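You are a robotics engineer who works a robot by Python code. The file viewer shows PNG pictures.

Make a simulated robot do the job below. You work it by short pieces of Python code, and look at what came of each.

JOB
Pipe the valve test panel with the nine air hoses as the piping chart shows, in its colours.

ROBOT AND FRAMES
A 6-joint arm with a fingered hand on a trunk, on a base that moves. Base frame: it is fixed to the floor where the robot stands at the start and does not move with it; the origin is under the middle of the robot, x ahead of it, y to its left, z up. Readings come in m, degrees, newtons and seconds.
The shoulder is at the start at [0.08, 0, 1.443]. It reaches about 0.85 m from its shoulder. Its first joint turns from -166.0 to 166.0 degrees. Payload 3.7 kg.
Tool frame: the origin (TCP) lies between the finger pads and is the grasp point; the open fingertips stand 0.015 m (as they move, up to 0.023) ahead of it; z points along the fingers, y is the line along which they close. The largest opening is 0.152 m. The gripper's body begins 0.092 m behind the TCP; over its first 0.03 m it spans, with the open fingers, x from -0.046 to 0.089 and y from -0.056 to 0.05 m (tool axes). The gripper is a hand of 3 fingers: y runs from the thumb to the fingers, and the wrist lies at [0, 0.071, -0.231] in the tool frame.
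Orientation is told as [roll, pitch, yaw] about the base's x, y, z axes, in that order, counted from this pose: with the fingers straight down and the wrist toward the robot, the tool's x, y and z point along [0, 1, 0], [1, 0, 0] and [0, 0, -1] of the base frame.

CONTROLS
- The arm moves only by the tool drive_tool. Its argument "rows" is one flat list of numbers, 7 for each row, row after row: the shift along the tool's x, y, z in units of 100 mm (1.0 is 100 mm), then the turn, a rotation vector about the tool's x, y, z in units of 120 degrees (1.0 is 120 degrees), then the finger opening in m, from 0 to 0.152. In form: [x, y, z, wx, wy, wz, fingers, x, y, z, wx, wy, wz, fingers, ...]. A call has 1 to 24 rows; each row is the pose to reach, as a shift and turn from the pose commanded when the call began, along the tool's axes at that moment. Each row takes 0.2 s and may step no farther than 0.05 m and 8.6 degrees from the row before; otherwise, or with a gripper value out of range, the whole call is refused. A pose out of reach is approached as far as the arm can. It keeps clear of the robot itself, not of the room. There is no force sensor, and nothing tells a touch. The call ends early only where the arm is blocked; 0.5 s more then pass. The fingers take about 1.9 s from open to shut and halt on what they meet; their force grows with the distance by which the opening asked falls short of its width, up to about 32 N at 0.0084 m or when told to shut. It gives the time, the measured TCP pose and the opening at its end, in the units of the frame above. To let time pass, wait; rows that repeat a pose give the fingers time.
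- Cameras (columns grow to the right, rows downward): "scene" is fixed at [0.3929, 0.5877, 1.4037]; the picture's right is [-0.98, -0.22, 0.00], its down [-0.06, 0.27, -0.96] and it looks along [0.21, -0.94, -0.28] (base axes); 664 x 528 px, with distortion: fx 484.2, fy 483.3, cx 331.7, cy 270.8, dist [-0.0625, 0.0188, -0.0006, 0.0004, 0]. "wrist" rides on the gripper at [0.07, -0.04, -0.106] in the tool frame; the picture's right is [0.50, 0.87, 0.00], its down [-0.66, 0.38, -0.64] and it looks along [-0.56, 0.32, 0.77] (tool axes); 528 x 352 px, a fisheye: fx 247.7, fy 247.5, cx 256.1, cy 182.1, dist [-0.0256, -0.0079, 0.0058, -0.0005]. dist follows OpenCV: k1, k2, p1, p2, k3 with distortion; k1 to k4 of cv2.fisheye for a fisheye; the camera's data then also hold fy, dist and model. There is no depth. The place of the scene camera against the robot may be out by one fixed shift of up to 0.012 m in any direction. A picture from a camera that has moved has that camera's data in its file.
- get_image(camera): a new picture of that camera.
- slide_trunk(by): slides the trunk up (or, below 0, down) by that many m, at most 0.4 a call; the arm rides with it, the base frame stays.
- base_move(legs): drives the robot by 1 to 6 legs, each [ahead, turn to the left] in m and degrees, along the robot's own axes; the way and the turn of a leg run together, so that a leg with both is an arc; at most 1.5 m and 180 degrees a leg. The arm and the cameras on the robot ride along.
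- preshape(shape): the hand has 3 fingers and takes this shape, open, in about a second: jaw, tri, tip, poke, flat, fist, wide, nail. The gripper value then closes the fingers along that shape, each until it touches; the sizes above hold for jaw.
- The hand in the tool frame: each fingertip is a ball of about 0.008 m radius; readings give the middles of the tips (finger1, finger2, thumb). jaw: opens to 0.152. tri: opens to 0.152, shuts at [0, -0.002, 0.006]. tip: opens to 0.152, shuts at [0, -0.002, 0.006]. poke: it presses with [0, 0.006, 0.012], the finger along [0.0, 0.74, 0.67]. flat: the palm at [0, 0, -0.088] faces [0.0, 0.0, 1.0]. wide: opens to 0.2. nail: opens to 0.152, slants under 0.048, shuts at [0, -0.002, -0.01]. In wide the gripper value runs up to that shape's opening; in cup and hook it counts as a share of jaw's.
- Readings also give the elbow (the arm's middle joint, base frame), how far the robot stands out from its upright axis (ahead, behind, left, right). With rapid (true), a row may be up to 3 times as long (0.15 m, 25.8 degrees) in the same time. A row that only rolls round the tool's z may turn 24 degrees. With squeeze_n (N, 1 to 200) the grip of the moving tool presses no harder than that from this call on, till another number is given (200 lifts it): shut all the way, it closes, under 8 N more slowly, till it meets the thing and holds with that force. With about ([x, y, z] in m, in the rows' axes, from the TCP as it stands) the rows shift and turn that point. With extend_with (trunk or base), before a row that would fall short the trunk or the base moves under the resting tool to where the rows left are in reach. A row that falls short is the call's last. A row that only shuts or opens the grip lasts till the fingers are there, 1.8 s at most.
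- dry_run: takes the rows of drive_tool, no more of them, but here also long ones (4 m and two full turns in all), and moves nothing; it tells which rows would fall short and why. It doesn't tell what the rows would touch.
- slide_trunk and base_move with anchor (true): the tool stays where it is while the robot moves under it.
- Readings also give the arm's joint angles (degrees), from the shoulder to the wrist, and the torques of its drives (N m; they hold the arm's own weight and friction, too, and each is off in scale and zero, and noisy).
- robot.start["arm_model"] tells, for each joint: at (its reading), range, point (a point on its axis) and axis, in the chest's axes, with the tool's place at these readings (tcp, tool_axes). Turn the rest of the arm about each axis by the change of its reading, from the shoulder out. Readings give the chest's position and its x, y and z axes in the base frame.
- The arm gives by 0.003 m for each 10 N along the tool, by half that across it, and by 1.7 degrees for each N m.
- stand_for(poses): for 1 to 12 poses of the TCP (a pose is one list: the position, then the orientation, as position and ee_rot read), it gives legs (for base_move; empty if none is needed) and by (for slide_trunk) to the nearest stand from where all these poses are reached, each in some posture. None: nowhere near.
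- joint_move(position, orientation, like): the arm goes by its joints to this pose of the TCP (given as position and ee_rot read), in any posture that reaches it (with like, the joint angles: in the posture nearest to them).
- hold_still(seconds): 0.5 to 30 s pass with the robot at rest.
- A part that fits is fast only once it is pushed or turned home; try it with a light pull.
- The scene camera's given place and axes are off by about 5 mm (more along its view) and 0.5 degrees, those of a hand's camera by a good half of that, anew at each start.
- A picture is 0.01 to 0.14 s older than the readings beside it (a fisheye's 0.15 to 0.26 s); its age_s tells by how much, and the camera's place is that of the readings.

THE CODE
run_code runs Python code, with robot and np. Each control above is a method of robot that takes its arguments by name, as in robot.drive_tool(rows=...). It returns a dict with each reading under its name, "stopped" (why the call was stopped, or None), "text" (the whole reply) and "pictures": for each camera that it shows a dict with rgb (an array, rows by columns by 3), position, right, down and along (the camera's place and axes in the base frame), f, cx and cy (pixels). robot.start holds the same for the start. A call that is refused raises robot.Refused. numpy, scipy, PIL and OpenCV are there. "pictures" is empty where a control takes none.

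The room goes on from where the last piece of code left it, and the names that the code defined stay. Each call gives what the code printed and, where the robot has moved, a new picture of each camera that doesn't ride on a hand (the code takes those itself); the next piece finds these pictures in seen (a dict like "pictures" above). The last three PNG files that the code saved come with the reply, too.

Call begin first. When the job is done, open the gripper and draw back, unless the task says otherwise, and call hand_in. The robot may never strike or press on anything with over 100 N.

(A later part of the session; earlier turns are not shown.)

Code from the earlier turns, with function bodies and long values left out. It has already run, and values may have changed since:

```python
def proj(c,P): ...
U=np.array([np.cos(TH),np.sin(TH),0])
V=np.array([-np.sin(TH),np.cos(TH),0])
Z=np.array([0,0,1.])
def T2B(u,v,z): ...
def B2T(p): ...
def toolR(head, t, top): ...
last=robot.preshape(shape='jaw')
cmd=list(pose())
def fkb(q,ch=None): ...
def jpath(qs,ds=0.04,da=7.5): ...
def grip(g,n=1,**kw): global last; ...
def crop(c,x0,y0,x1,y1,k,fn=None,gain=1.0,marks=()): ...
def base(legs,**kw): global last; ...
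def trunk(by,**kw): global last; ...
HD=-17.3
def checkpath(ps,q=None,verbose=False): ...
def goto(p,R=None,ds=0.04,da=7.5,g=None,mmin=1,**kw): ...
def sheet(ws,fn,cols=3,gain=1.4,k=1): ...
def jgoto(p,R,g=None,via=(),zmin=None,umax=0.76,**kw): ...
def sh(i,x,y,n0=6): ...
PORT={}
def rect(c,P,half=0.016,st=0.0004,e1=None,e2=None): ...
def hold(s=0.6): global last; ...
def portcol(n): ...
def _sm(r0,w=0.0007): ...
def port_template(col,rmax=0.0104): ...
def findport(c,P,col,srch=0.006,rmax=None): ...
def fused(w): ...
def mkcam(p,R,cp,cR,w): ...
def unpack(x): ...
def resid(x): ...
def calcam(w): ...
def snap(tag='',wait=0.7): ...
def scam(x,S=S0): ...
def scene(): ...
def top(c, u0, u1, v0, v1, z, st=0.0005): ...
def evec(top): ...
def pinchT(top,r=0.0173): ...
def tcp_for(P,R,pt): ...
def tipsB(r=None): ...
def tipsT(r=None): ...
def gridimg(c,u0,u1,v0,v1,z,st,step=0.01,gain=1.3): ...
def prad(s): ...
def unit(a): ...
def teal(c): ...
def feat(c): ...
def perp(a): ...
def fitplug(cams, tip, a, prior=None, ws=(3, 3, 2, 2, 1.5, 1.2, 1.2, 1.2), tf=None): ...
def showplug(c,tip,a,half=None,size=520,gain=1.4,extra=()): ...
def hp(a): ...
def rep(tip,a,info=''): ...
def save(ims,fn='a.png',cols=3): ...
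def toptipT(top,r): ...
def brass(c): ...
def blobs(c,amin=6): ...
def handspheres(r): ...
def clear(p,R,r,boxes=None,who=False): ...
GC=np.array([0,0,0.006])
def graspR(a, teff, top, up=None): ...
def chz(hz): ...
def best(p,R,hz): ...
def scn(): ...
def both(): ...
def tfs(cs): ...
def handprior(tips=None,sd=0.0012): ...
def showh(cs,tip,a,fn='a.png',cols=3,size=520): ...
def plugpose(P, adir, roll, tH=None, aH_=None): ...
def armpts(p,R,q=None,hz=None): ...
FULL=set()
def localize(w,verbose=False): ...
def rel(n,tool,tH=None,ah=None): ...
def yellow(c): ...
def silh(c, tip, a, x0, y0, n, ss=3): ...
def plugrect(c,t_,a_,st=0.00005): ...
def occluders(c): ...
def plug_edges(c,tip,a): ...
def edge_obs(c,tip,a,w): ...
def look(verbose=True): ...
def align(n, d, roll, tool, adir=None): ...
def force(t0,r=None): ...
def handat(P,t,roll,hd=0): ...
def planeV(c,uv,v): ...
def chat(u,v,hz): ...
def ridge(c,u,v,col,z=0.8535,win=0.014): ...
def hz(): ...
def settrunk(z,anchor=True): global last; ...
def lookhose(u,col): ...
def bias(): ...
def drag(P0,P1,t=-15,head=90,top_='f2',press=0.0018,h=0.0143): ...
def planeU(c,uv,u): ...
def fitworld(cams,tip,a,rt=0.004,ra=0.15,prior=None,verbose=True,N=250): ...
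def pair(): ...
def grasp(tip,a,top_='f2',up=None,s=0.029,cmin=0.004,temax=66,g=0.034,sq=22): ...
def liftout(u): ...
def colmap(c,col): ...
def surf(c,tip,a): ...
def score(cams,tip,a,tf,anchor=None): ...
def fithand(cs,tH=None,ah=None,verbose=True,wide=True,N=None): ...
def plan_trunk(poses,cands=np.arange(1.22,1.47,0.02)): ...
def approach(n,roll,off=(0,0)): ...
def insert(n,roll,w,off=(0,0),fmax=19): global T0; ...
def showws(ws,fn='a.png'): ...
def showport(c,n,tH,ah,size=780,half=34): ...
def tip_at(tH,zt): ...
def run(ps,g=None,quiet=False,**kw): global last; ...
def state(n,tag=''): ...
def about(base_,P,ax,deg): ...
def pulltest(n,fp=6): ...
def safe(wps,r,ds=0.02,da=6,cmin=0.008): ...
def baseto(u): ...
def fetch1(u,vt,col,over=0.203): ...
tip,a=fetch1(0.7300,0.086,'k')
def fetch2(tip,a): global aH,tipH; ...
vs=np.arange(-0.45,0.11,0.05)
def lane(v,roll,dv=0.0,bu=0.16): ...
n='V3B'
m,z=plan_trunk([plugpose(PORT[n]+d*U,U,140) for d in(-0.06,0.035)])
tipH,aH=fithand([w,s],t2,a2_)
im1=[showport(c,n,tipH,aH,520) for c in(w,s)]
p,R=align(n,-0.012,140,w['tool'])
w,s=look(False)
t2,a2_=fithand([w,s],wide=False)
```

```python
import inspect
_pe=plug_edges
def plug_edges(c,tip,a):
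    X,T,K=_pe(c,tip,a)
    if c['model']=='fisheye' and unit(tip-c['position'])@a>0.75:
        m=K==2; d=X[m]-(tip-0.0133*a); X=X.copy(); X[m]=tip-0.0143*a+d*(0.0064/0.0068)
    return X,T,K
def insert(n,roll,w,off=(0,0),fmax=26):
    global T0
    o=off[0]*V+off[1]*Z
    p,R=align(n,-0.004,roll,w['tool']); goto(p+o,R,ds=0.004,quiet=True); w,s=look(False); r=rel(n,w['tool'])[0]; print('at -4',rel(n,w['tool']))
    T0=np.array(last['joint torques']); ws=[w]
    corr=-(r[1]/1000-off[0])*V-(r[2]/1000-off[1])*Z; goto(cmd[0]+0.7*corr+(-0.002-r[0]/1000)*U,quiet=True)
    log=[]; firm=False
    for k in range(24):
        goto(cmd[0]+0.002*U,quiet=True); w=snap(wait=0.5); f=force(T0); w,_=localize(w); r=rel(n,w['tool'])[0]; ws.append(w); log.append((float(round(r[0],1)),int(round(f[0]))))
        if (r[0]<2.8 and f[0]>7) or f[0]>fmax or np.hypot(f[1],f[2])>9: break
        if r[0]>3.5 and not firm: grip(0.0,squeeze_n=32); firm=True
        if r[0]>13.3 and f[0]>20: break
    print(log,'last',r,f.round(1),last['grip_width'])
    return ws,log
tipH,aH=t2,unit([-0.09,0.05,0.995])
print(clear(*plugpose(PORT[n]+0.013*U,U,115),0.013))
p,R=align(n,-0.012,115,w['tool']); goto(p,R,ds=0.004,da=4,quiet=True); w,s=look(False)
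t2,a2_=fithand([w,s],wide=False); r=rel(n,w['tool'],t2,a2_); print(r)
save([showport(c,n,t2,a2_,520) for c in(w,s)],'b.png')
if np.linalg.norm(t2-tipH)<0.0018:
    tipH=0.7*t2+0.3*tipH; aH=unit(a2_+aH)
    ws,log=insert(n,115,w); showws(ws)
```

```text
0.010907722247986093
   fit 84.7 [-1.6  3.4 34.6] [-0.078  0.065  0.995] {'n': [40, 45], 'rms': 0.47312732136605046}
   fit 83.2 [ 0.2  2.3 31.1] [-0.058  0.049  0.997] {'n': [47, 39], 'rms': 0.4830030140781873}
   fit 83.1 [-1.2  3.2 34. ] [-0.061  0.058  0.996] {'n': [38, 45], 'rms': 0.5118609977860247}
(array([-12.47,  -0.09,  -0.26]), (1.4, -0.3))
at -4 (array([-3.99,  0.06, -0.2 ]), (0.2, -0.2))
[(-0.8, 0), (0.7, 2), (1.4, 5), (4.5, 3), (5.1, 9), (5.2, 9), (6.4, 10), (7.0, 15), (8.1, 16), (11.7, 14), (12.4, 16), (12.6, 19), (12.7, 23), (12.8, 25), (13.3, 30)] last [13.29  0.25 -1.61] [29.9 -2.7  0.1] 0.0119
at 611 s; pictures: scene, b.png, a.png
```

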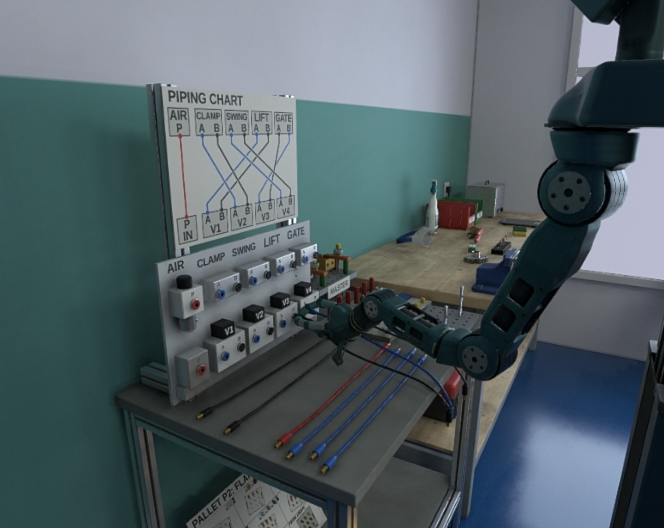

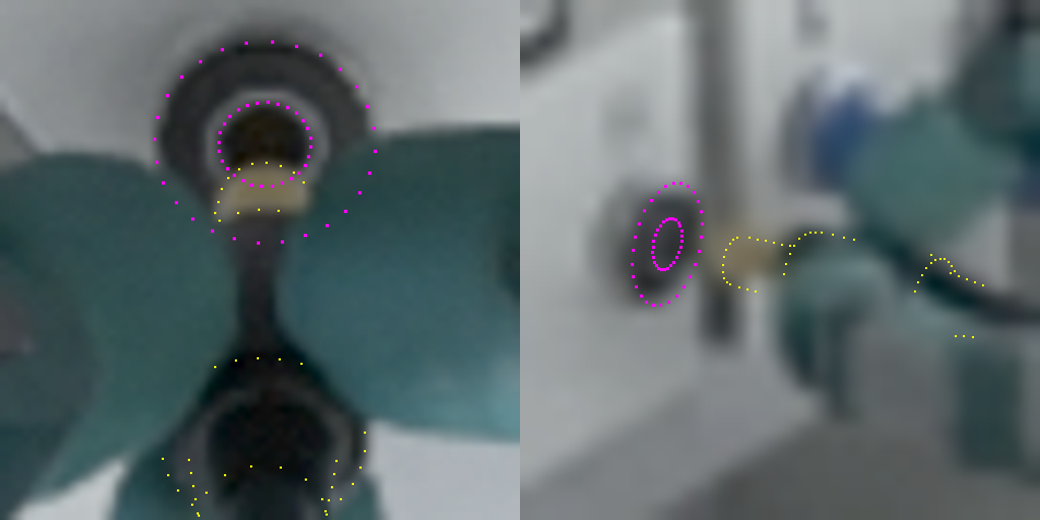

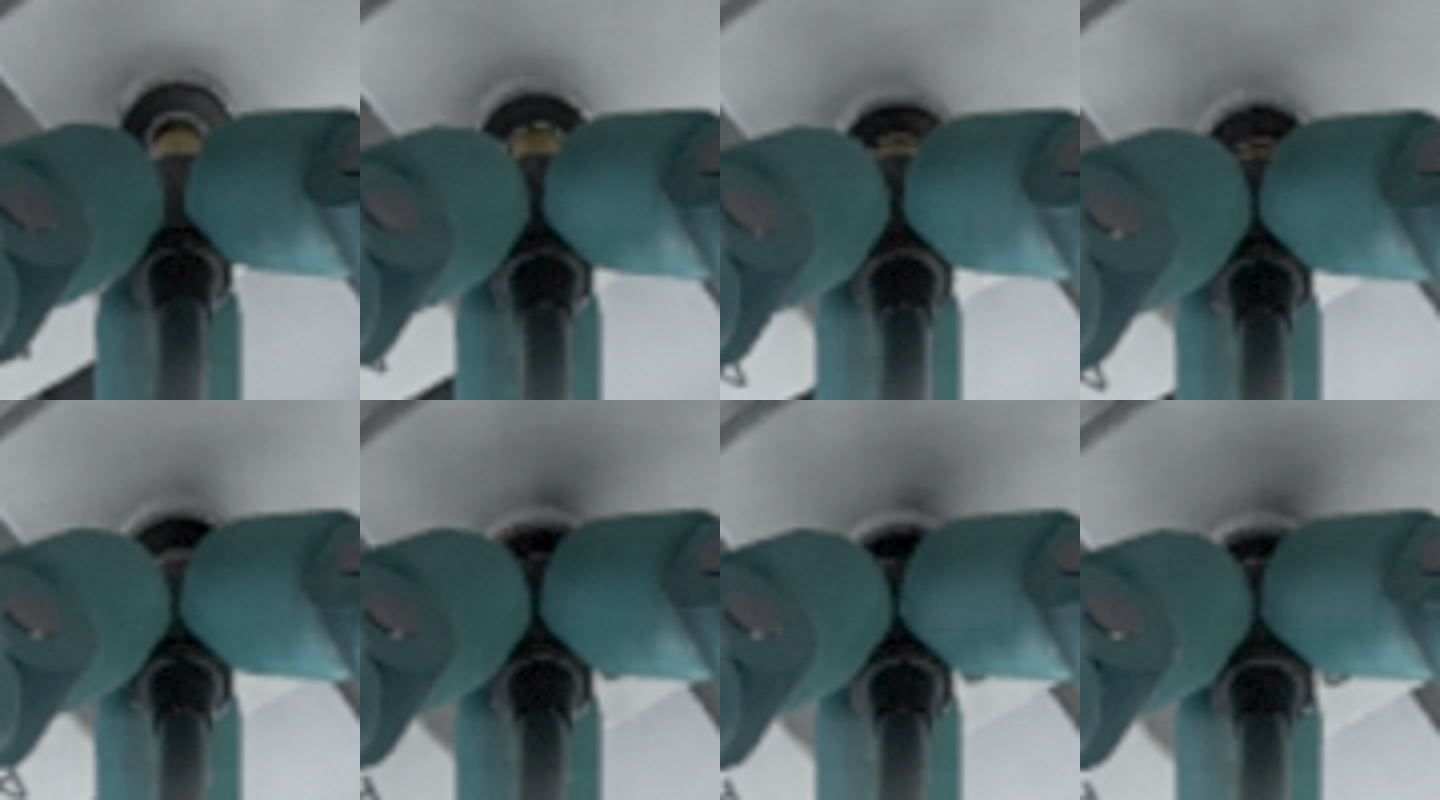

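```python
def release(n,roll):
    grip(0.04,squeeze_n=200); FULL.add(n); P=PORT[n]
    safe([handat(P-0.028*U+0.003*Z,80,roll),handat(P-0.04*U+0.02*Z,68,0.5*(roll+150)),handat(P-0.05*U+0.06*Z,62,150),handat(P-0.08*U+0.09*Z,62,150)],0.028,ds=0.01,da=5,cmin=0.004)
    w,s=look(False)
    save([showplug(c,P+0.013*U,U,size=400) for c in(w,s)],'c.png')
def toleft(u):
    v=B2T(cmd[0])[1]
    settrunk(1.36)
    safe([handat(T2B(0.73,max(v,-0.12),1.04),58,150,30),handat(T2B(min(0.69,u+0.06),0.02,0.99),20,150,80)],0.028)
if pulltest(n):
    release(n,115); toleft(0.555)
    w=lookhose(0.555,'b')
    gridimg(w,0.53,0.67,-0.04,0.12,0.8545,0.0002,0.01).save('b.png')
```

```text
rest [11.86  0.51 -1.47] (0.2, -0.2) F [ 5.  -1.2  1.4] 0.0119
   pull [11.76  0.51 -1.23] (0.2, -0.3) F [-1.1 -1.3  2.6] 0.0118
   pull [11.3   0.43 -1.13] (0.2, -0.3) F [-4.7 -1.3  2.9] 0.0113
   pull [11.11  0.5  -0.79] (0.2, -0.3) F [-6.4 -0.6  3. ] 0.011
HOLDS
hose [[0.5501, 69.7716], [0.5501, 67.3409], [0.5501, 75.1513]]
at 633 s; pictures: scene, c.png, b.png
```

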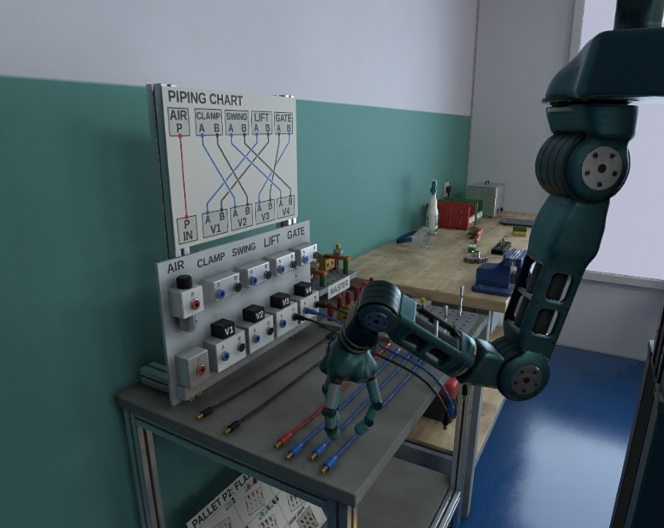

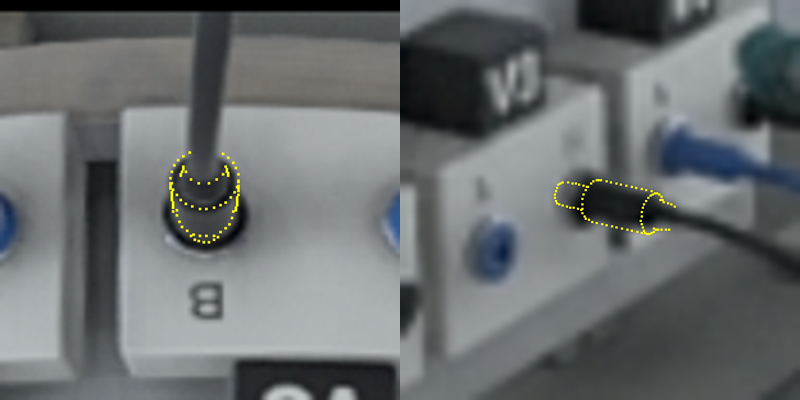

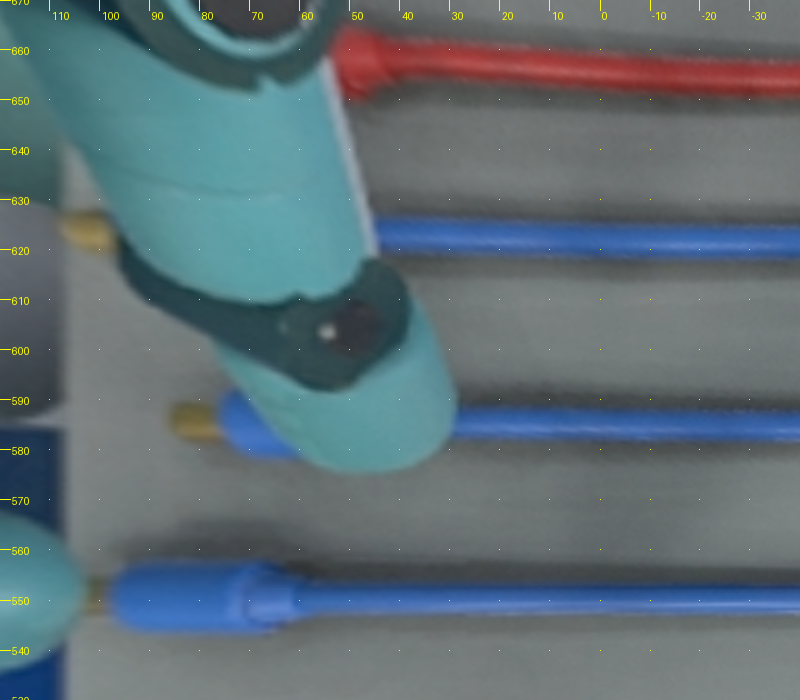

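```python
tip,a=fetch1(0.5501,0.102,'b')
```

```text
trunk 1.4000000000000001 16.979325332610372
press [0.5514 0.0005 0.8632] [-0.4 -0.3 -1.3]
end [0.5507 0.0995 0.8637] [-0.9  1.4  0.9]
   fit 109.9 [0.5496 0.1695 0.783 ] (92.7, -57.1) {'n': [76, 52], 'rms': 0.4342001799165739}
   fit 108.3 [0.5496 0.1702 0.7815] (92.4, -57.1) {'n': [71, 50], 'rms': 0.3632268433905222}
   fit 107.6 [0.5494 0.1702 0.7814] (93.2, -57.1) {'n': [73, 49], 'rms': 0.3757007998117533}
at 658 s; pictures: scene, a.png
```

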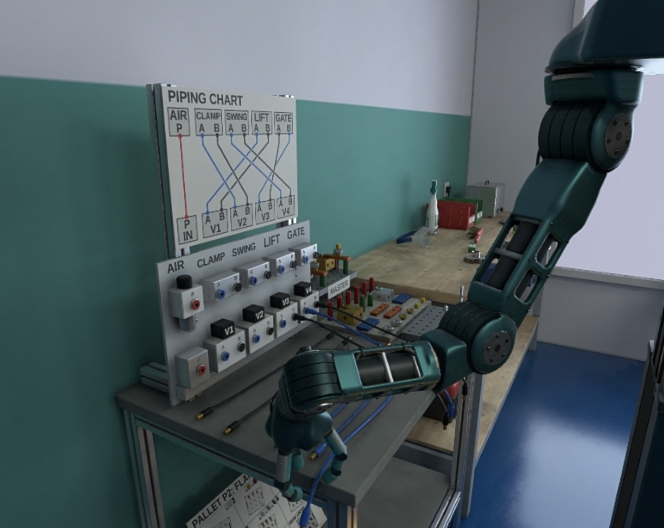

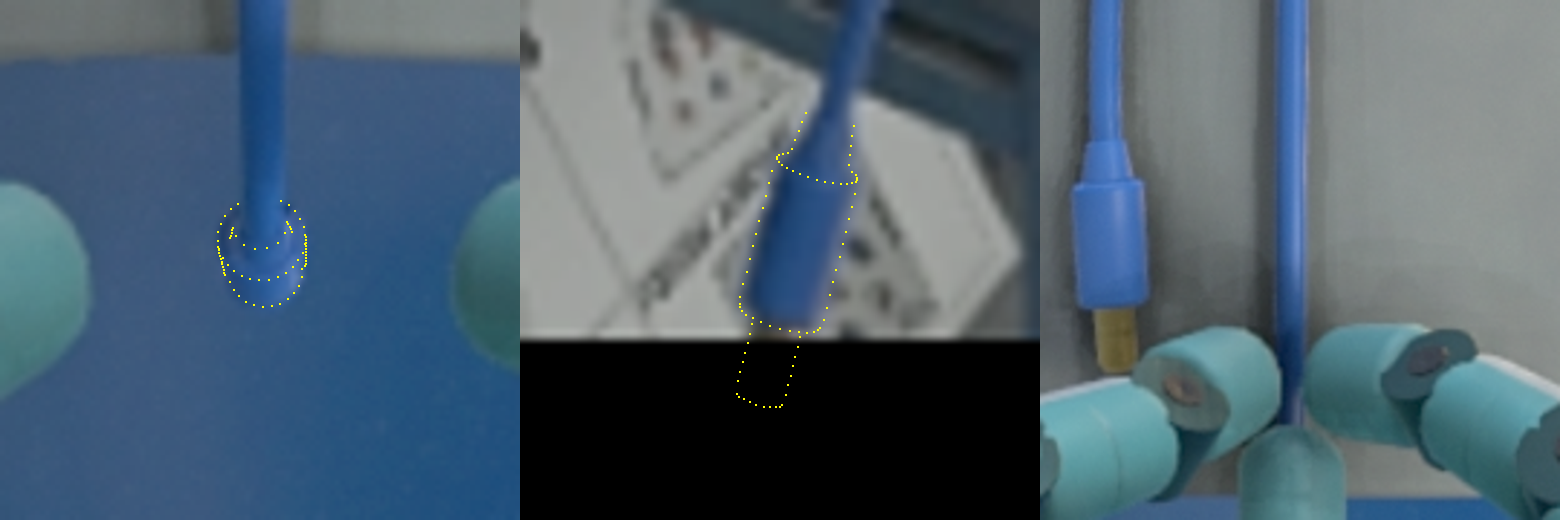

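```python
def fetch2(tip,a,fit=True):
    global tipH,aH
    u=tip@U; uu=min(u+0.05,0.68)
    ws=grasp(tip,a,sq=25)
    if not 0.008<last['grip_width']<0.016: raise RuntimeError('odd grip')
    goto(cmd[0]+0.02*V+0.03*Z,ds=0.008,quiet=True)
    goto(T2B(min(u,0.72),0.19,0.92),toolR(HD+90,35,'f2'),ds=0.015,da=5,quiet=True)
    if hz()<1.3: settrunk(1.3,anchor=False)
    goto(T2B(min(u+0.02,0.68),0.23,cmd[0][2]+0.07),toolR(HD+75,62,'f2'),ds=0.02,da=5,quiet=True)
    settrunk(1.46,anchor=False)
    goto(T2B(uu,0.23,1.19),toolR(HD+50,84,'f2'),ds=0.02,da=5,quiet=True); wa,sa=pair()
    goto(T2B(uu+0.01,0.22,1.24),toolR(HD+40,90,100),ds=0.02,da=5,quiet=True)
    goto(T2B(uu+0.02,0.20,1.31),toolR(HD+20,90,40),ds=0.02,da=5,quiet=True); wb,sb_=pair()
    a0=unit([-0.2,0.11,1]); tipH,aH=fithand([wb,sa,sb_],GC+0.027*a0,a0); print('g',last['grip_width'])
    showh([wb,sa,sb_],tipH,aH,'b.png',size=400)
def toport(n,roll=115,dv=0.02):
    global tipH,aH
    lane(PORT[n]@V,115,dv)
    m,z=plan_trunk([plugpose(PORT[n]+d*U,U,roll) for d in(-0.06,0.035)]); settrunk(z)
    goto(*plugpose(PORT[n]-0.05*U+0.03*Z+0.012*V,U,135),ds=0.015,da=5,quiet=True)
    goto(*plugpose(PORT[n]-0.018*U+0.004*Z,U,135),ds=0.012,da=5,quiet=True); w,s=look(False)
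    tipH,aH=fithand([w,s]); print(rel(n,w['tool'])); im=[showport(c,n,tipH,aH,400) for c in(w,s)]
    p,R=align(n,-0.012,roll,w['tool']); goto(p,R,ds=0.004,da=4,quiet=True); w,s=look(False)
    t2,a2_=fithand([w,s],wide=False); print(rel(n,w['tool'],t2,a2_),'moved',(np.linalg.norm(t2-tipH)*1000).round(1),'clear',round(clear(*plugpose(PORT[n]+0.011*U,U,roll),0.013),4))
    save(im+[showport(c,n,t2,a2_,400) for c in(w,s)],cols=4)
    return w,s,t2,a2_
fetch2(tip,a); n='V3A'
w,s,t2,a2_=toport(n)
```

```text
teff 52 clear 0.0043 [-55, 26, 56, -43, -83, -93]
at [0.5 1.  1. ] F [-0.  0. -1.]
g 0.0108 [[10.5, 5.2, 6.3], [-11.0, 6.3, 4.7], [-0.5, -12.1, 5.5]]
   fit 179.5 [-6.1  3.4 34.3] [-0.167  0.086  0.982] {'n': [33, 57, 49], 'rms': 0.5095747078354477}
   fit 178.3 [-6.   3.1 34.4] [-0.166  0.035  0.985] {'n': [27, 60, 51], 'rms': 0.48547619471939174}
   fit 175.4 [-6.2  3.2 34.5] [-0.179  0.057  0.982] {'n': [28, 59, 47], 'rms': 0.5090352809891862}
g 0.0117
base T [-0.0665 -0.1545  0.    ] -16.5 None
t 695.0 stop None T [ 0.5113 -0.2081  1.2916] rpy [96.5, -40.7, -102.8] g 0.0118 q [28.4, 14.2, 0.0, 127.1, 60.2, -93.2, 18.2]
base T [ 0.157  -0.1505  0.    ] -17.2 None
t 702.5 stop None T [ 0.7352 -0.2009  1.0592] rpy [-73.3, -65.1, 64.6] g 0.0106 q [11.2, -3.4, 0.0, 108.9, -2.6, -58.2, -29.8]
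   fit 111.6 [-2.9  2.  34.8] [-0.048  0.031  0.998] {'n': [39, 56], 'rms': 0.37796424622436636}
   fit 111.1 [-2.8  1.9 34.8] [-0.041  0.029  0.999] {'n': [37, 55], 'rms': 0.3697634657894374}
   fit 111.1 [-2.8  1.9 34.8] [-0.041  0.028  0.999] {'n': [36, 55], 'rms': 0.3722240537020461}
(array([-17.99,  -0.04,  -0.2 ]), (3.9, -6.3))
   fit 97.3 [-3.1  1.7 35. ] [-0.042  0.016  0.999] {'n': [38, 45], 'rms': 0.4030625702028749}
   fit 97.3 [-3.   1.7 35. ] [-0.041  0.017  0.999] {'n': [36, 45], 'rms': 0.37907520756130825}
   fit 96.1 [-3.1  1.7 35. ] [-0.046  0.02   0.999] {'n': [38, 45], 'rms': 0.42849704071354233}
(array([-12.03,  -0.72,  -0.35]), (-0.2, -1.0)) moved 0.4 clear 0.0073
at 715 s; pictures: scene, b.png, a.png
```

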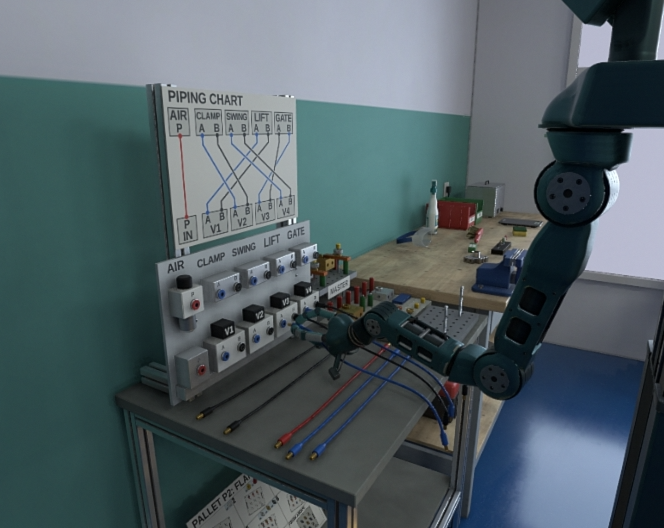

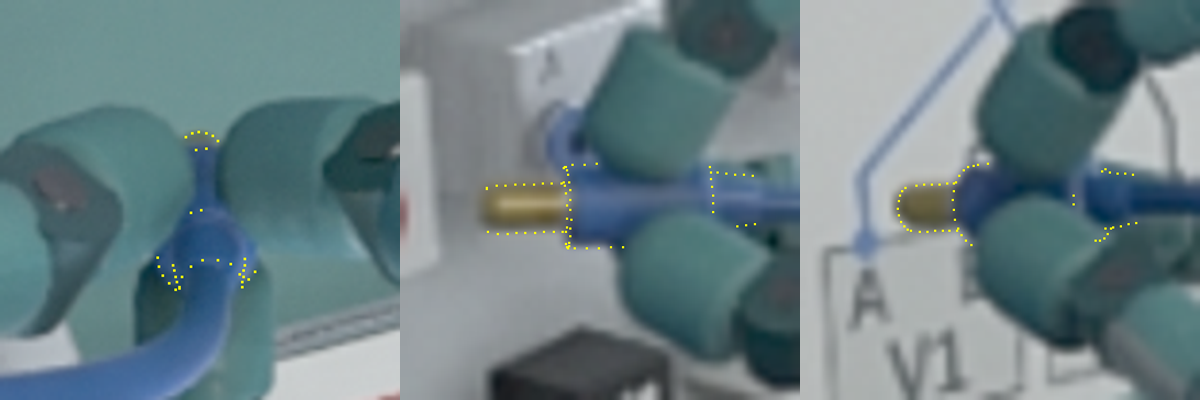

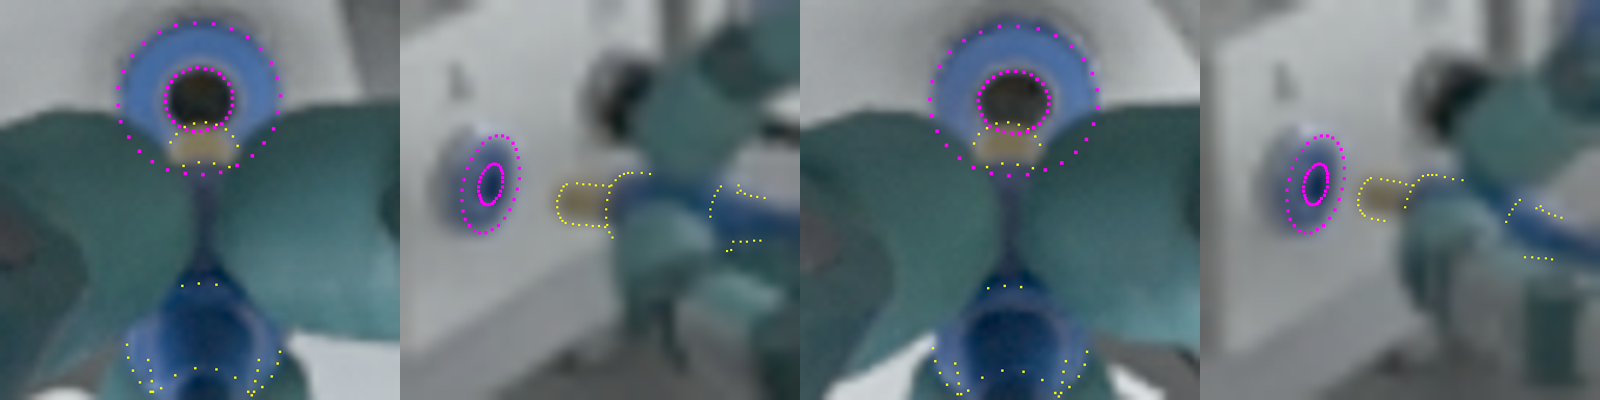

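```python
def insert(n,roll,w,off=(0,0),fmax=27):
    global T0
    o=off[0]*V+off[1]*Z
    p,R=align(n,-0.004,roll,w['tool']); goto(p+o,R,ds=0.004,quiet=True); w,s=look(False); r=rel(n,w['tool'])[0]; print('at -4',rel(n,w['tool']))
    T0=np.array(last['joint torques']); ws=[w]
    corr=-(r[1]/1000-off[0])*V-(r[2]/1000-off[1])*Z; goto(cmd[0]+0.7*corr+(-0.002-r[0]/1000)*U,quiet=True)
    log=[]; firm=False
    for k in range(24):
        goto(cmd[0]+0.002*U,quiet=True); w=snap(wait=0.5); f=force(T0); w,_=localize(w); r=rel(n,w['tool'])[0]; ws.append(w); log.append((float(round(r[0],1)),int(round(f[0]))))
        if (r[0]<2.6 and f[0]>7.5) or f[0]>fmax or np.hypot(f[1],f[2])>9: break
        if r[0]>3.5 and not firm: grip(0.0,squeeze_n=32); firm=True
        if r[0]>11.8 and f[0]>21: break
    print(log,'last',r,f.round(1),last['grip_width'])
    return ws,log
def finish(n,roll,w,t2,a2_):
    global tipH,aH
    tipH=0.7*t2+0.3*tipH; aH=unit(a2_+aH)
    ws,log=insert(n,roll,w)
    if log[-1][0]<11: showws(ws); goto(cmd[0]-0.0007*log[-1][1]*U,ds=0.003,quiet=True); print('NOT IN'); return False
    if not pulltest(n): showws(ws); return False
    return True
if finish(n,115,w,t2,a2_): release(n,115)
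```

```text
at -4 (array([-3.74,  0.68,  0.05]), (-0.1, 0.0))
[(-0.2, -1), (1.4, 3), (2.7, 3), (3.6, 5), (6.6, 5), (7.1, 7), (7.9, 10), (9.0, 11), (9.6, 15), (12.8, 12), (13.3, 14), (13.6, 18), (13.8, 20), (14.0, 23)] last [14.05 -0.08 -1.17] [23.  -1.7  0.4] 0.0118
   rest [13.36  0.03 -1.09] (-0.0, 0.1) F [ 6.  -1.1 -0.3] 0.0115
   pull [13.1  -0.13 -0.98] (-0.0, 0.1) F [ 1.3 -2.   0. ] 0.0115
   pull [12.68 -0.18 -0.98] (-0.0, 0.1) F [-3.3 -1.5  0.2] 0.0114
   pull [12.64 -0.18 -0.57] (-0.0, 0.1) F [-4.  -2.   0.2] 0.0114
   pull [12.36 -0.25 -0.66] (0.0, 0.1) F [-7.4 -1.4  0.7] 0.0116
HOLDS
at 748 s; pictures: scene, c.png
```

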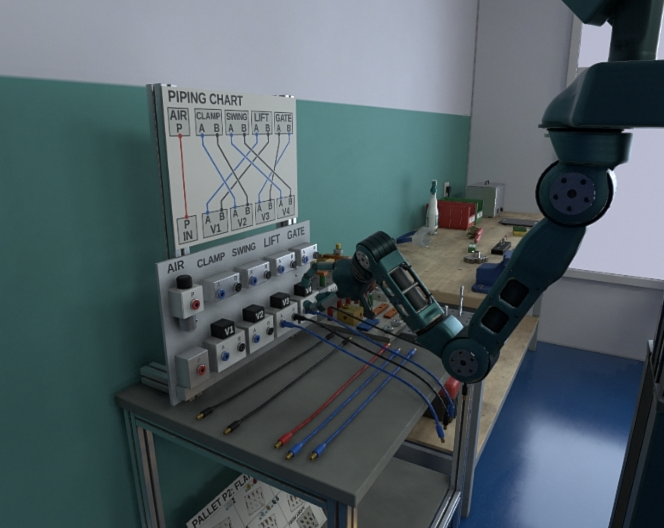

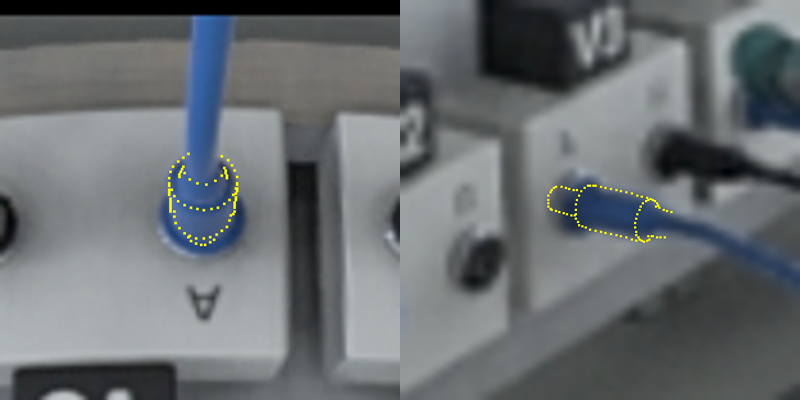

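```python
toleft(0.69); baseto(0.185)
s=scene(); gridimg(s,0.56,0.88,-0.2,0.13,0.855,0.0004,0.02).save('b.png')
tip,a=fetch1(0.7660,0.102,'k')
```

```text
base T [ 0.1904 -0.1476  0.    ] -16.9 None
t 754.2 stop None T [0.7181 0.0181 0.9955] rpy [-17.6, -9.7, 123.9] g 0.0399 q [-18.9, 27.3, 0.0, 106.1, -18.7, -103.3, -123.3]
trunk 1.16 11.803626189843676
press [ 0.7675 -0.0009  0.8641] [-0.2 -0.1 -1.6]
end [0.766  0.1005 0.8633] [-1.2  0.6 -0.5]
   fit 138.7 [0.7675 0.1685 0.7826] (90.8, -59.4) {'n': [76, 82], 'rms': 0.507457253274609}
   fit 138.4 [0.7675 0.1684 0.7827] (90.8, -59.4) {'n': [76, 82], 'rms': 0.5079914930180229}
   fit 136.2 [0.7672 0.1684 0.7836] (92.1, -58.9) {'n': [77, 87], 'rms': 0.5405226114320306}
at 778 s; pictures: scene, b.png, a.png
```

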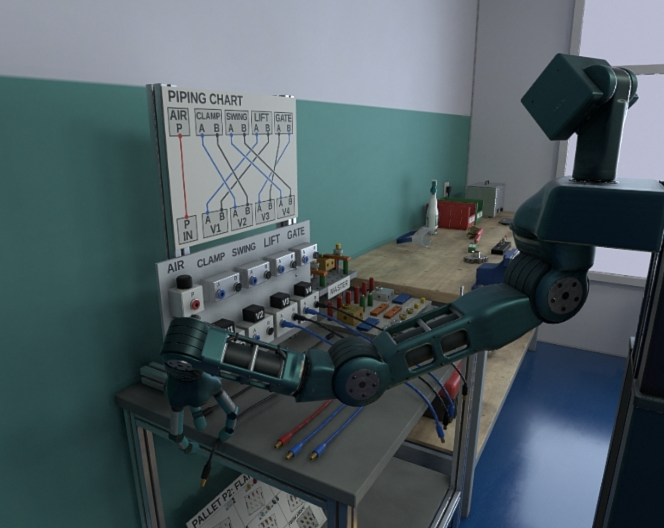

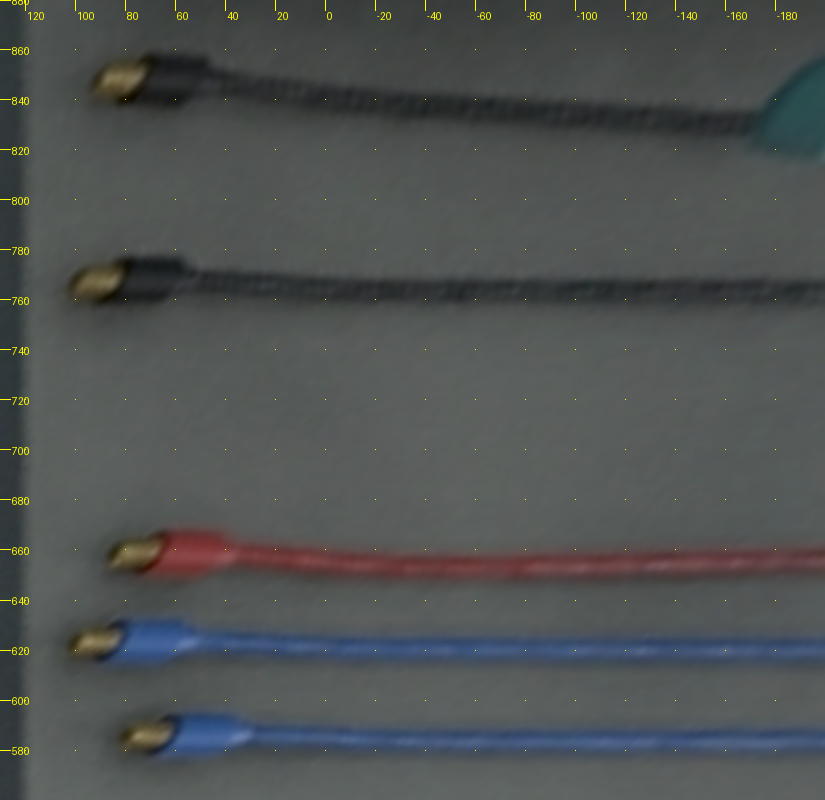

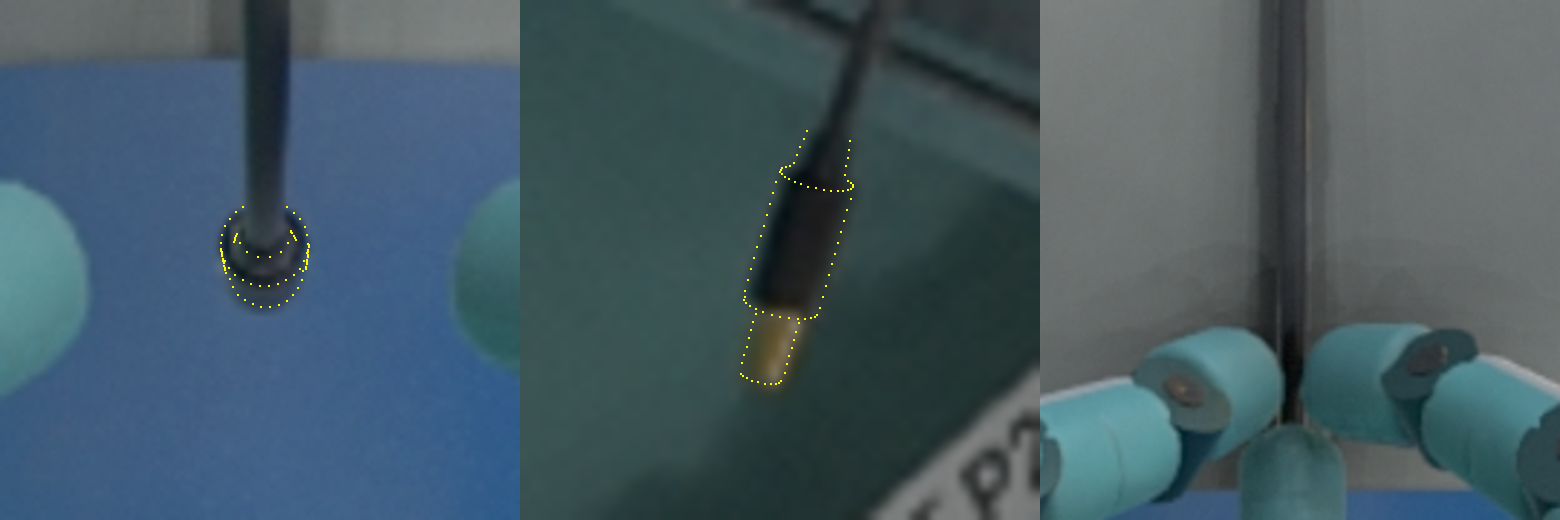

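```python
def fetch2(tip,a,fit=True):
    global tipH,aH
    u=tip@U; uu=min(u+0.05,0.76)
    ws=grasp(tip,a,sq=25)
    if not 0.008<last['grip_width']<0.016: raise RuntimeError('odd grip')
    goto(cmd[0]+0.02*V+0.03*Z,ds=0.008,quiet=True)
    goto(T2B(min(u,0.75),0.19,0.92),toolR(HD+90,35,'f2'),ds=0.015,da=5,quiet=True)
    if hz()<1.3: settrunk(1.3,anchor=False)
    goto(T2B(min(u+0.02,0.75),0.23,cmd[0][2]+0.05),toolR(HD+75,62,'f2'),ds=0.02,da=5,quiet=True)
    settrunk(1.46,anchor=False)
    goto(T2B(uu,0.23,max(1.19,min(cmd[0][2],1.24))),toolR(HD+50,84,'f2'),ds=0.02,da=5,quiet=True); wa,sa=pair()
    goto(T2B(uu+0.01,0.22,1.26),toolR(HD+40,90,100),ds=0.02,da=5,quiet=True)
    goto(T2B(uu+0.02,0.20,1.31),toolR(HD+20,90,40),ds=0.02,da=5,quiet=True); wb,sb_=pair()
    a0=unit([-0.2,0.11,1]); tipH,aH=fithand([wb,sa,sb_],GC+0.027*a0,a0); print('g',last['grip_width'])
    showh([wb,sa,sb_],tipH,aH,'b.png',size=400)
fetch2(tip,a); n='V2B'
baseto(0.16)
w,s,t2,a2_=toport(n)
```

```text
teff 56 clear 0.0045 [-38, 55, 53, -39, -91, -120]
at [-0.4 -0.6  0.6] F [ 0.3  0.  -1.3]
g 0.0094 [[11.0, 6.1, 6.5], [-6.5, 3.3, 5.3], [0.2, -14.3, 6.4]]
   fit 126.5 [-6.6  2.2 34.8] [-0.302  0.187  0.935] {'n': [21, 55, 47], 'rms': 0.4794032300813837}
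   fit 123.9 [-6.5  2.1 34.7] [-0.287  0.181  0.941] {'n': [17, 57, 46], 'rms': 0.4409011871890222}
   fit 120.7 [-6.8  1.9 34.9] [-0.317  0.13   0.94 ] {'n': [12, 54, 50], 'rms': 0.4668980788152639}
g 0.011
base T [ 0.1592 -0.1488  0.    ] -16.9 None
t 814.2 stop None T [0.7489 0.1998 1.3114] rpy [90.1, -40.2, -87.5] g 0.011 q [-34.4, 27.8, 0.0, 113.0, 16.5, -77.0, 45.8]
base T [-0.067  -0.1498  0.    ] -16.7 None
t 822.2 stop None T [ 0.5106 -0.1592  1.2873] rpy [97.6, -41.5, -92.9] g 0.0109 q [25.3, 15.5, 0.0, 122.7, 65.4, -95.7, 12.1]
base T [ 0.1583 -0.1487  0.    ] -16.6 None
t 829.7 stop None T [ 0.7373 -0.1537  1.0681] rpy [-51.2, -63.0, 49.0] g 0.0108 q [4.4, 1.2, 0.0, 113.2, -4.4, -76.9, -28.9]
   fit 33.8 [-0.6  6.9 33.6] [-0.105  0.313  0.944] {'n': [21, 51], 'rms': 0.500561520884529}
   fit 33.4 [ 0.6  8.4 32.8] [-0.123  0.375  0.919] {'n': [27, 45], 'rms': 0.444062799566433}
   fit 31.0 [-3.1  1.3 37.2] [-0.242  0.127  0.962] {'n': [23, 37], 'rms': 0.44836822584291414}
(array([-19.86,   4.97,   1.72]), (9.2, -2.0))
   fit 28.7 [ 4.8 10.4 35. ] [0.031 0.379 0.925] {'n': [24, 21], 'rms': 0.5076739778216912}
   fit 28.0 [ 2.8  8.8 36.7] [-0.025  0.342  0.939] {'n': [24, 20], 'rms': 0.48921546736040233}
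   fit 27.0 [ 2.9  8.7 36.7] [-0.028  0.344  0.939] {'n': [22, 21], 'rms': 0.5167990895178626}
(array([-10.64,   6.48,   0.66]), (10.1, 0.9)) moved 6.1 clear 0.0095
at 841 s; pictures: scene, b.png, a.png
```

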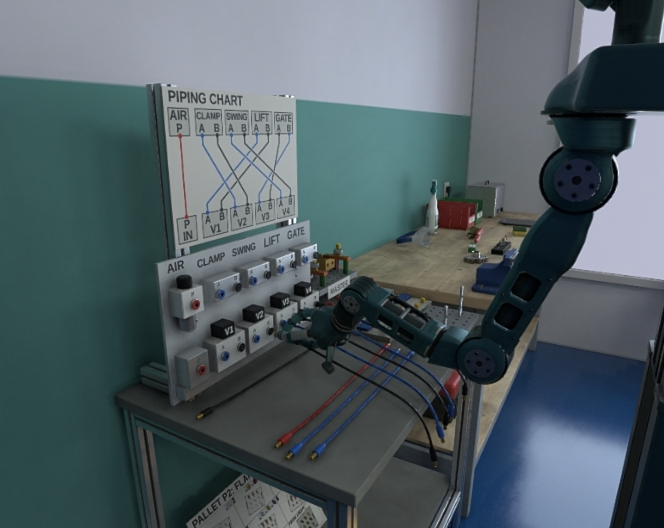

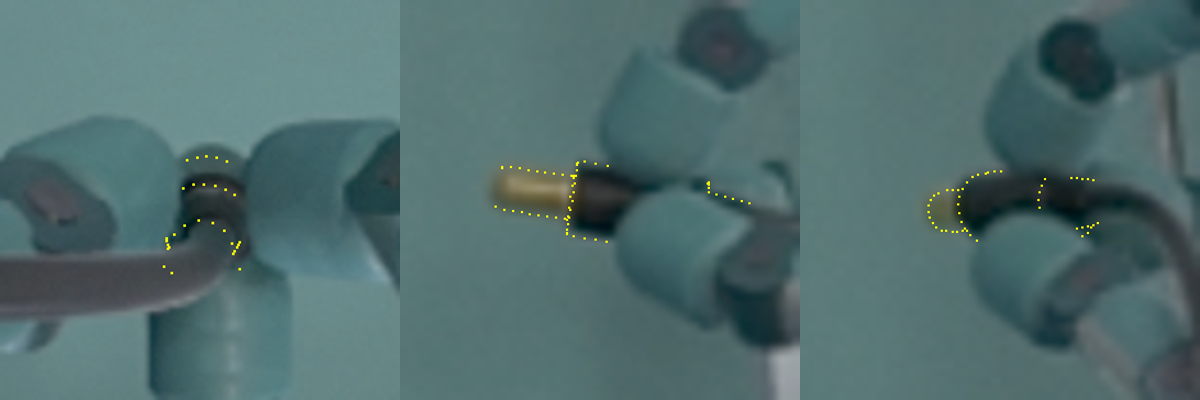

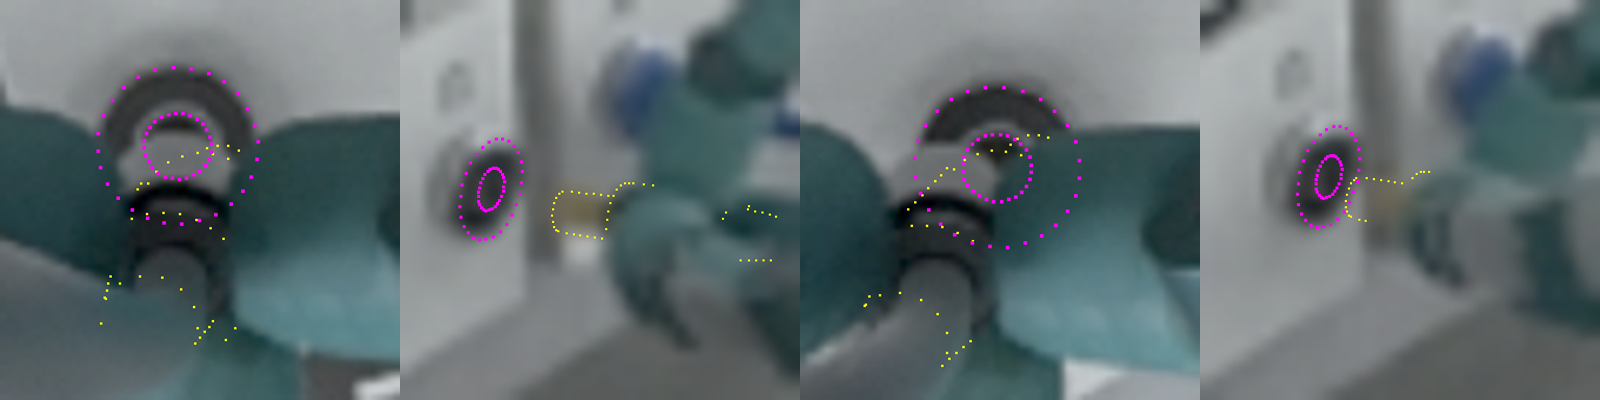

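```python
def fithand(cs,tH=None,ah=None,verbose=True,wide=True,sd=0.0013,spread=0.0012):
    tH=tipH if tH is None else tH; ah=aH if ah is None else ah; tf=tfs(cs); tips=cs[0]['tips']
    c0=0.5*(GC+tips.mean(0)); pr=handprior([c0],sd); rs=np.random.RandomState(2)
    def sc_(t,a): return score(cs,t,a,tf,tH)-1.0*(pr(t,a)**2).sum()
    pop=[(sc_(tH,ah),tH,ah)]
    for gen,(sa_,sl,sp,n) in enumerate([(0.17,0.003,spread,600),(0.07,0.0015,0.0008,300),(0.035,0.0008,0.0005,200)][0 if wide else 1:]):
        el=pop[:1] if gen==0 else pop[:10]
        for k in range(n):
            _,t,a=el[k%len(el)]; L=(t-c0)@a; aa=unit(a+sa_*rs.randn(3)); piv=L*(1 if gen==0 else rs.rand()*1.4)
            tt=t-piv*a+(piv+sl*rs.randn())*aa+sp*rs.randn(3); pop.append((sc_(tt,aa),tt,aa))
        pop.sort(key=lambda x:-x[0])
    out=[]
    for sc,t,a in pop[:6]:
        t,a,info=fitplug(cs,t,a,prior=pr,tf=tf,ws=(1.2,1.2,1.2)); out.append((sc_(t,a),t,a,info))
    out.sort(key=lambda x:-x[0])
    if verbose:
        for o in out[:2]: print('   fit',round(o[0],1),(o[1]*1000).round(1),o[2].round(3),o[3])
    top3=[o for o in out[:3] if o[0]>out[0][0]-3]
    return np.mean([o[1] for o in top3],0),unit(np.mean([o[2] for o in top3],0))
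tipH,aH=np.array([-0.008,0.003,0.035]),unit([-0.36,0.2,0.91])
goto(*plugpose(PORT[n]-0.04*U+0.045*Z+0.02*V,U,150),ds=0.01,da=5,quiet=True); wa,sa=look(False)
goto(*plugpose(PORT[n]-0.04*U+0.045*Z+0.02*V,U,95),ds=0.01,da=5,quiet=True); wb,sb_=look(False); print(last['grip_width'],tipsT().round(1).tolist())
tipH,aH=fithand([wb,sa,sb_],sd=0.004,spread=0.002)
showh([wb,sa,sb_],tipH,aH)
```

```text
0.0106 [[10.1, 6.1, 5.0], [-4.3, 2.4, 2.1], [0.2, -15.2, 5.7]]
   fit 116.3 [-2.1  2.1 36.4] [-0.213  0.194  0.958] {'n': [27, 47, 47], 'rms': 0.47178453220343136}
   fit 116.1 [-3.6  2.  36.8] [-0.211  0.307  0.928] {'n': [20, 48, 53], 'rms': 0.4615002289512856}
at 848 s; pictures: scene, a.png
```

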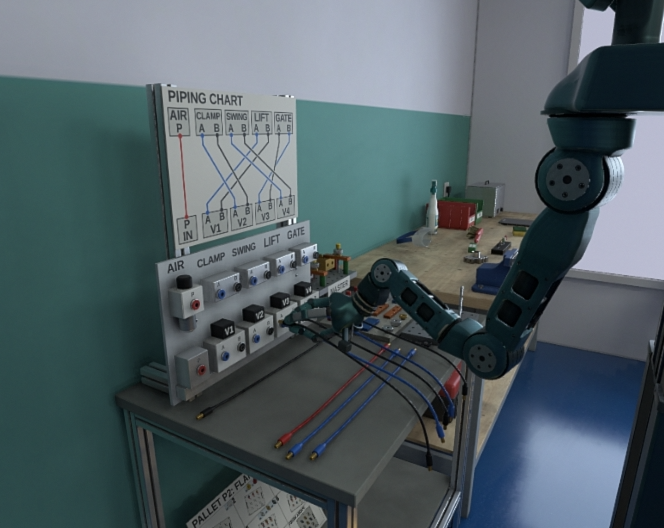

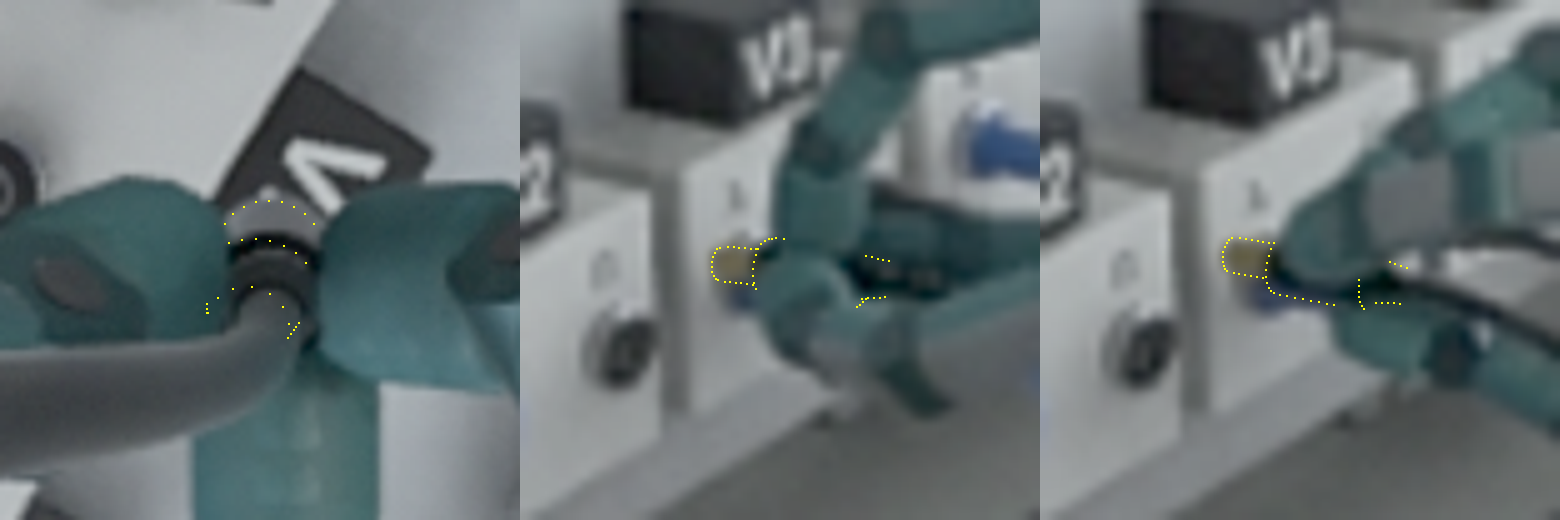

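```python
cs=[wb,sa,sb_]; tf=tfs(cs); res=[]
e=evec('f2'); sv=np.cross([0,0,1.],e)
for tilt in(0.28,0.34,0.40,0.46):
    for lat in(-0.05,0,0.05):
        a0=unit(np.array([0,0,1.])+tilt*e+lat*sv)
        t,a,info=fitplug(cs,np.array([-0.0032,0.0012,0.0365]),a0,tf=tf,ws=(2.5,2,1.5,1.2,1.2)); res.append((score(cs,t,a,tf,tipH),t,a))
res.sort(key=lambda x:-x[0])
for r in res[:8]: print(round(r[0],1),(r[1]*1000).round(1),r[2].round(3),round(r[2]@sv,3),round(r[2]@e,3))
good=[r for r in res if abs(r[2]@sv)<0.04][0]
save([showplug(c,c['tool'][0]+c['tool'][1]@good[1],c['tool'][1]@good[2],half=30 if c is wb else 18,gain=1.9) for c in cs]); print(good)
```

```text
115.9 [-3.9  0.7 36.9] [-0.299  0.144  0.943] 0.025 0.331
115.7 [-3.9  0.7 36.9] [-0.3    0.142  0.943] 0.027 0.331
114.7 [-4.3  0.8 36.6] [-0.354  0.161  0.921] 0.037 0.387
113.7 [-3.8  1.3 36.9] [-0.288  0.21   0.935] -0.038 0.354
111.0 [-2.2  1.2 36.9] [-0.211  0.171  0.962] -0.042 0.269
110.9 [-4.6  1.1 36.2] [-0.398  0.203  0.895] 0.023 0.446
110.5 [-4.   1.6 36.1] [-0.385  0.228  0.894] -0.005 0.448
109.3 [-4.2  1.5 36.2] [-0.394  0.226  0.891] 0.002 0.454
(np.float64(115.85870122958059), array([-0.0039,  0.0007,  0.0369]), array([-0.2995,  0.1439,  0.9432]))
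at 848 s; pictures: a.png
```

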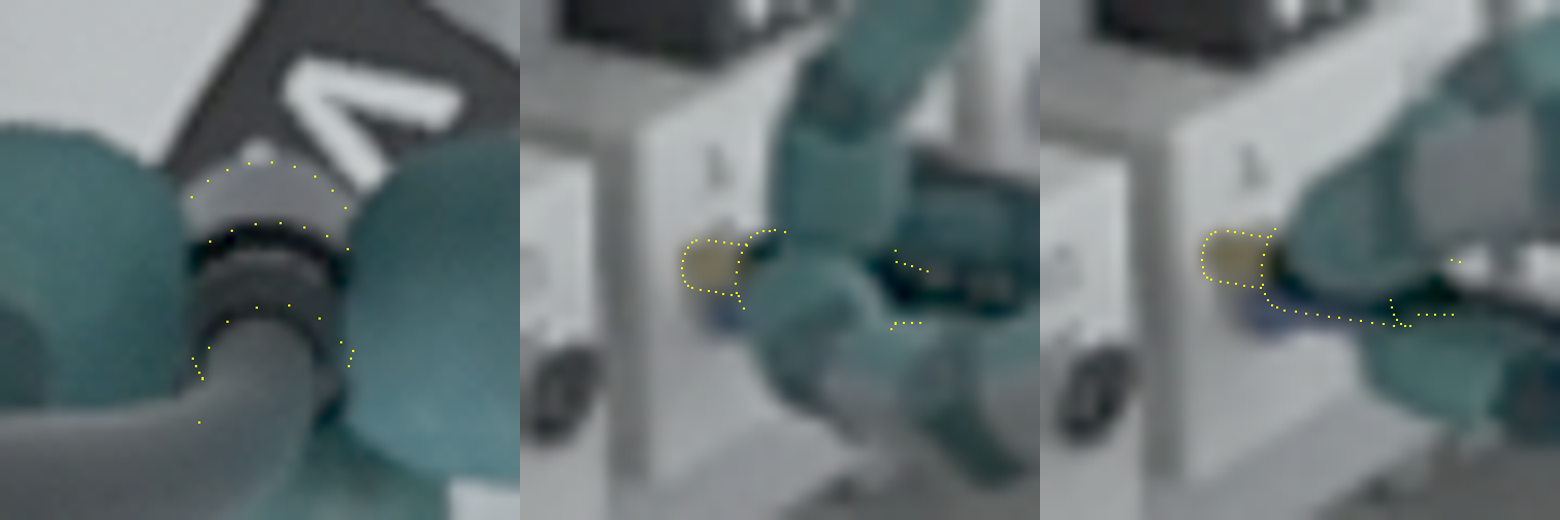

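```python
tipH,aH=np.array([-0.0039,0.0008,0.0369]),unit([-0.30,0.15,0.943])
w,s=approach(n,135)
t2,a2_,info=fitplug([w,s],tipH,aH,tf=tfs([w,s]),prior=lambda t,a:np.r_[(t-tipH)/0.0015,(a-aH)/0.03],ws=(1.5,1.2,1.2)); print(rel(n,w['tool'],t2,a2_))
save([showport(c,n,t2,a2_,520) for c in(w,s)],'b.png')
if np.linalg.norm(t2-tipH)<0.002:
    tipH=0.5*(t2+tipH); ws,log=insert(n,135,w,fmax=7.5); showws(ws)
```

```text
at -12 (array([-12.58,   0.22,  -0.79]), (0.2, -0.4))
(array([-11.99,   0.91,  -2.14]), (1.0, -2.2))
at -4 (array([-3.98,  0.08, -0.15]), (-0.3, 0.3))
[(0.1, 0), (2.0, 0), (3.5, 1), (4.4, 4), (6.0, 6), (8.2, 5), (9.1, 6), (11.1, 8)] last [11.14 -0.36  3.6 ] [ 8.2 -0.  -4.4] 0.0095
at 869 s; pictures: scene, b.png, a.png
```

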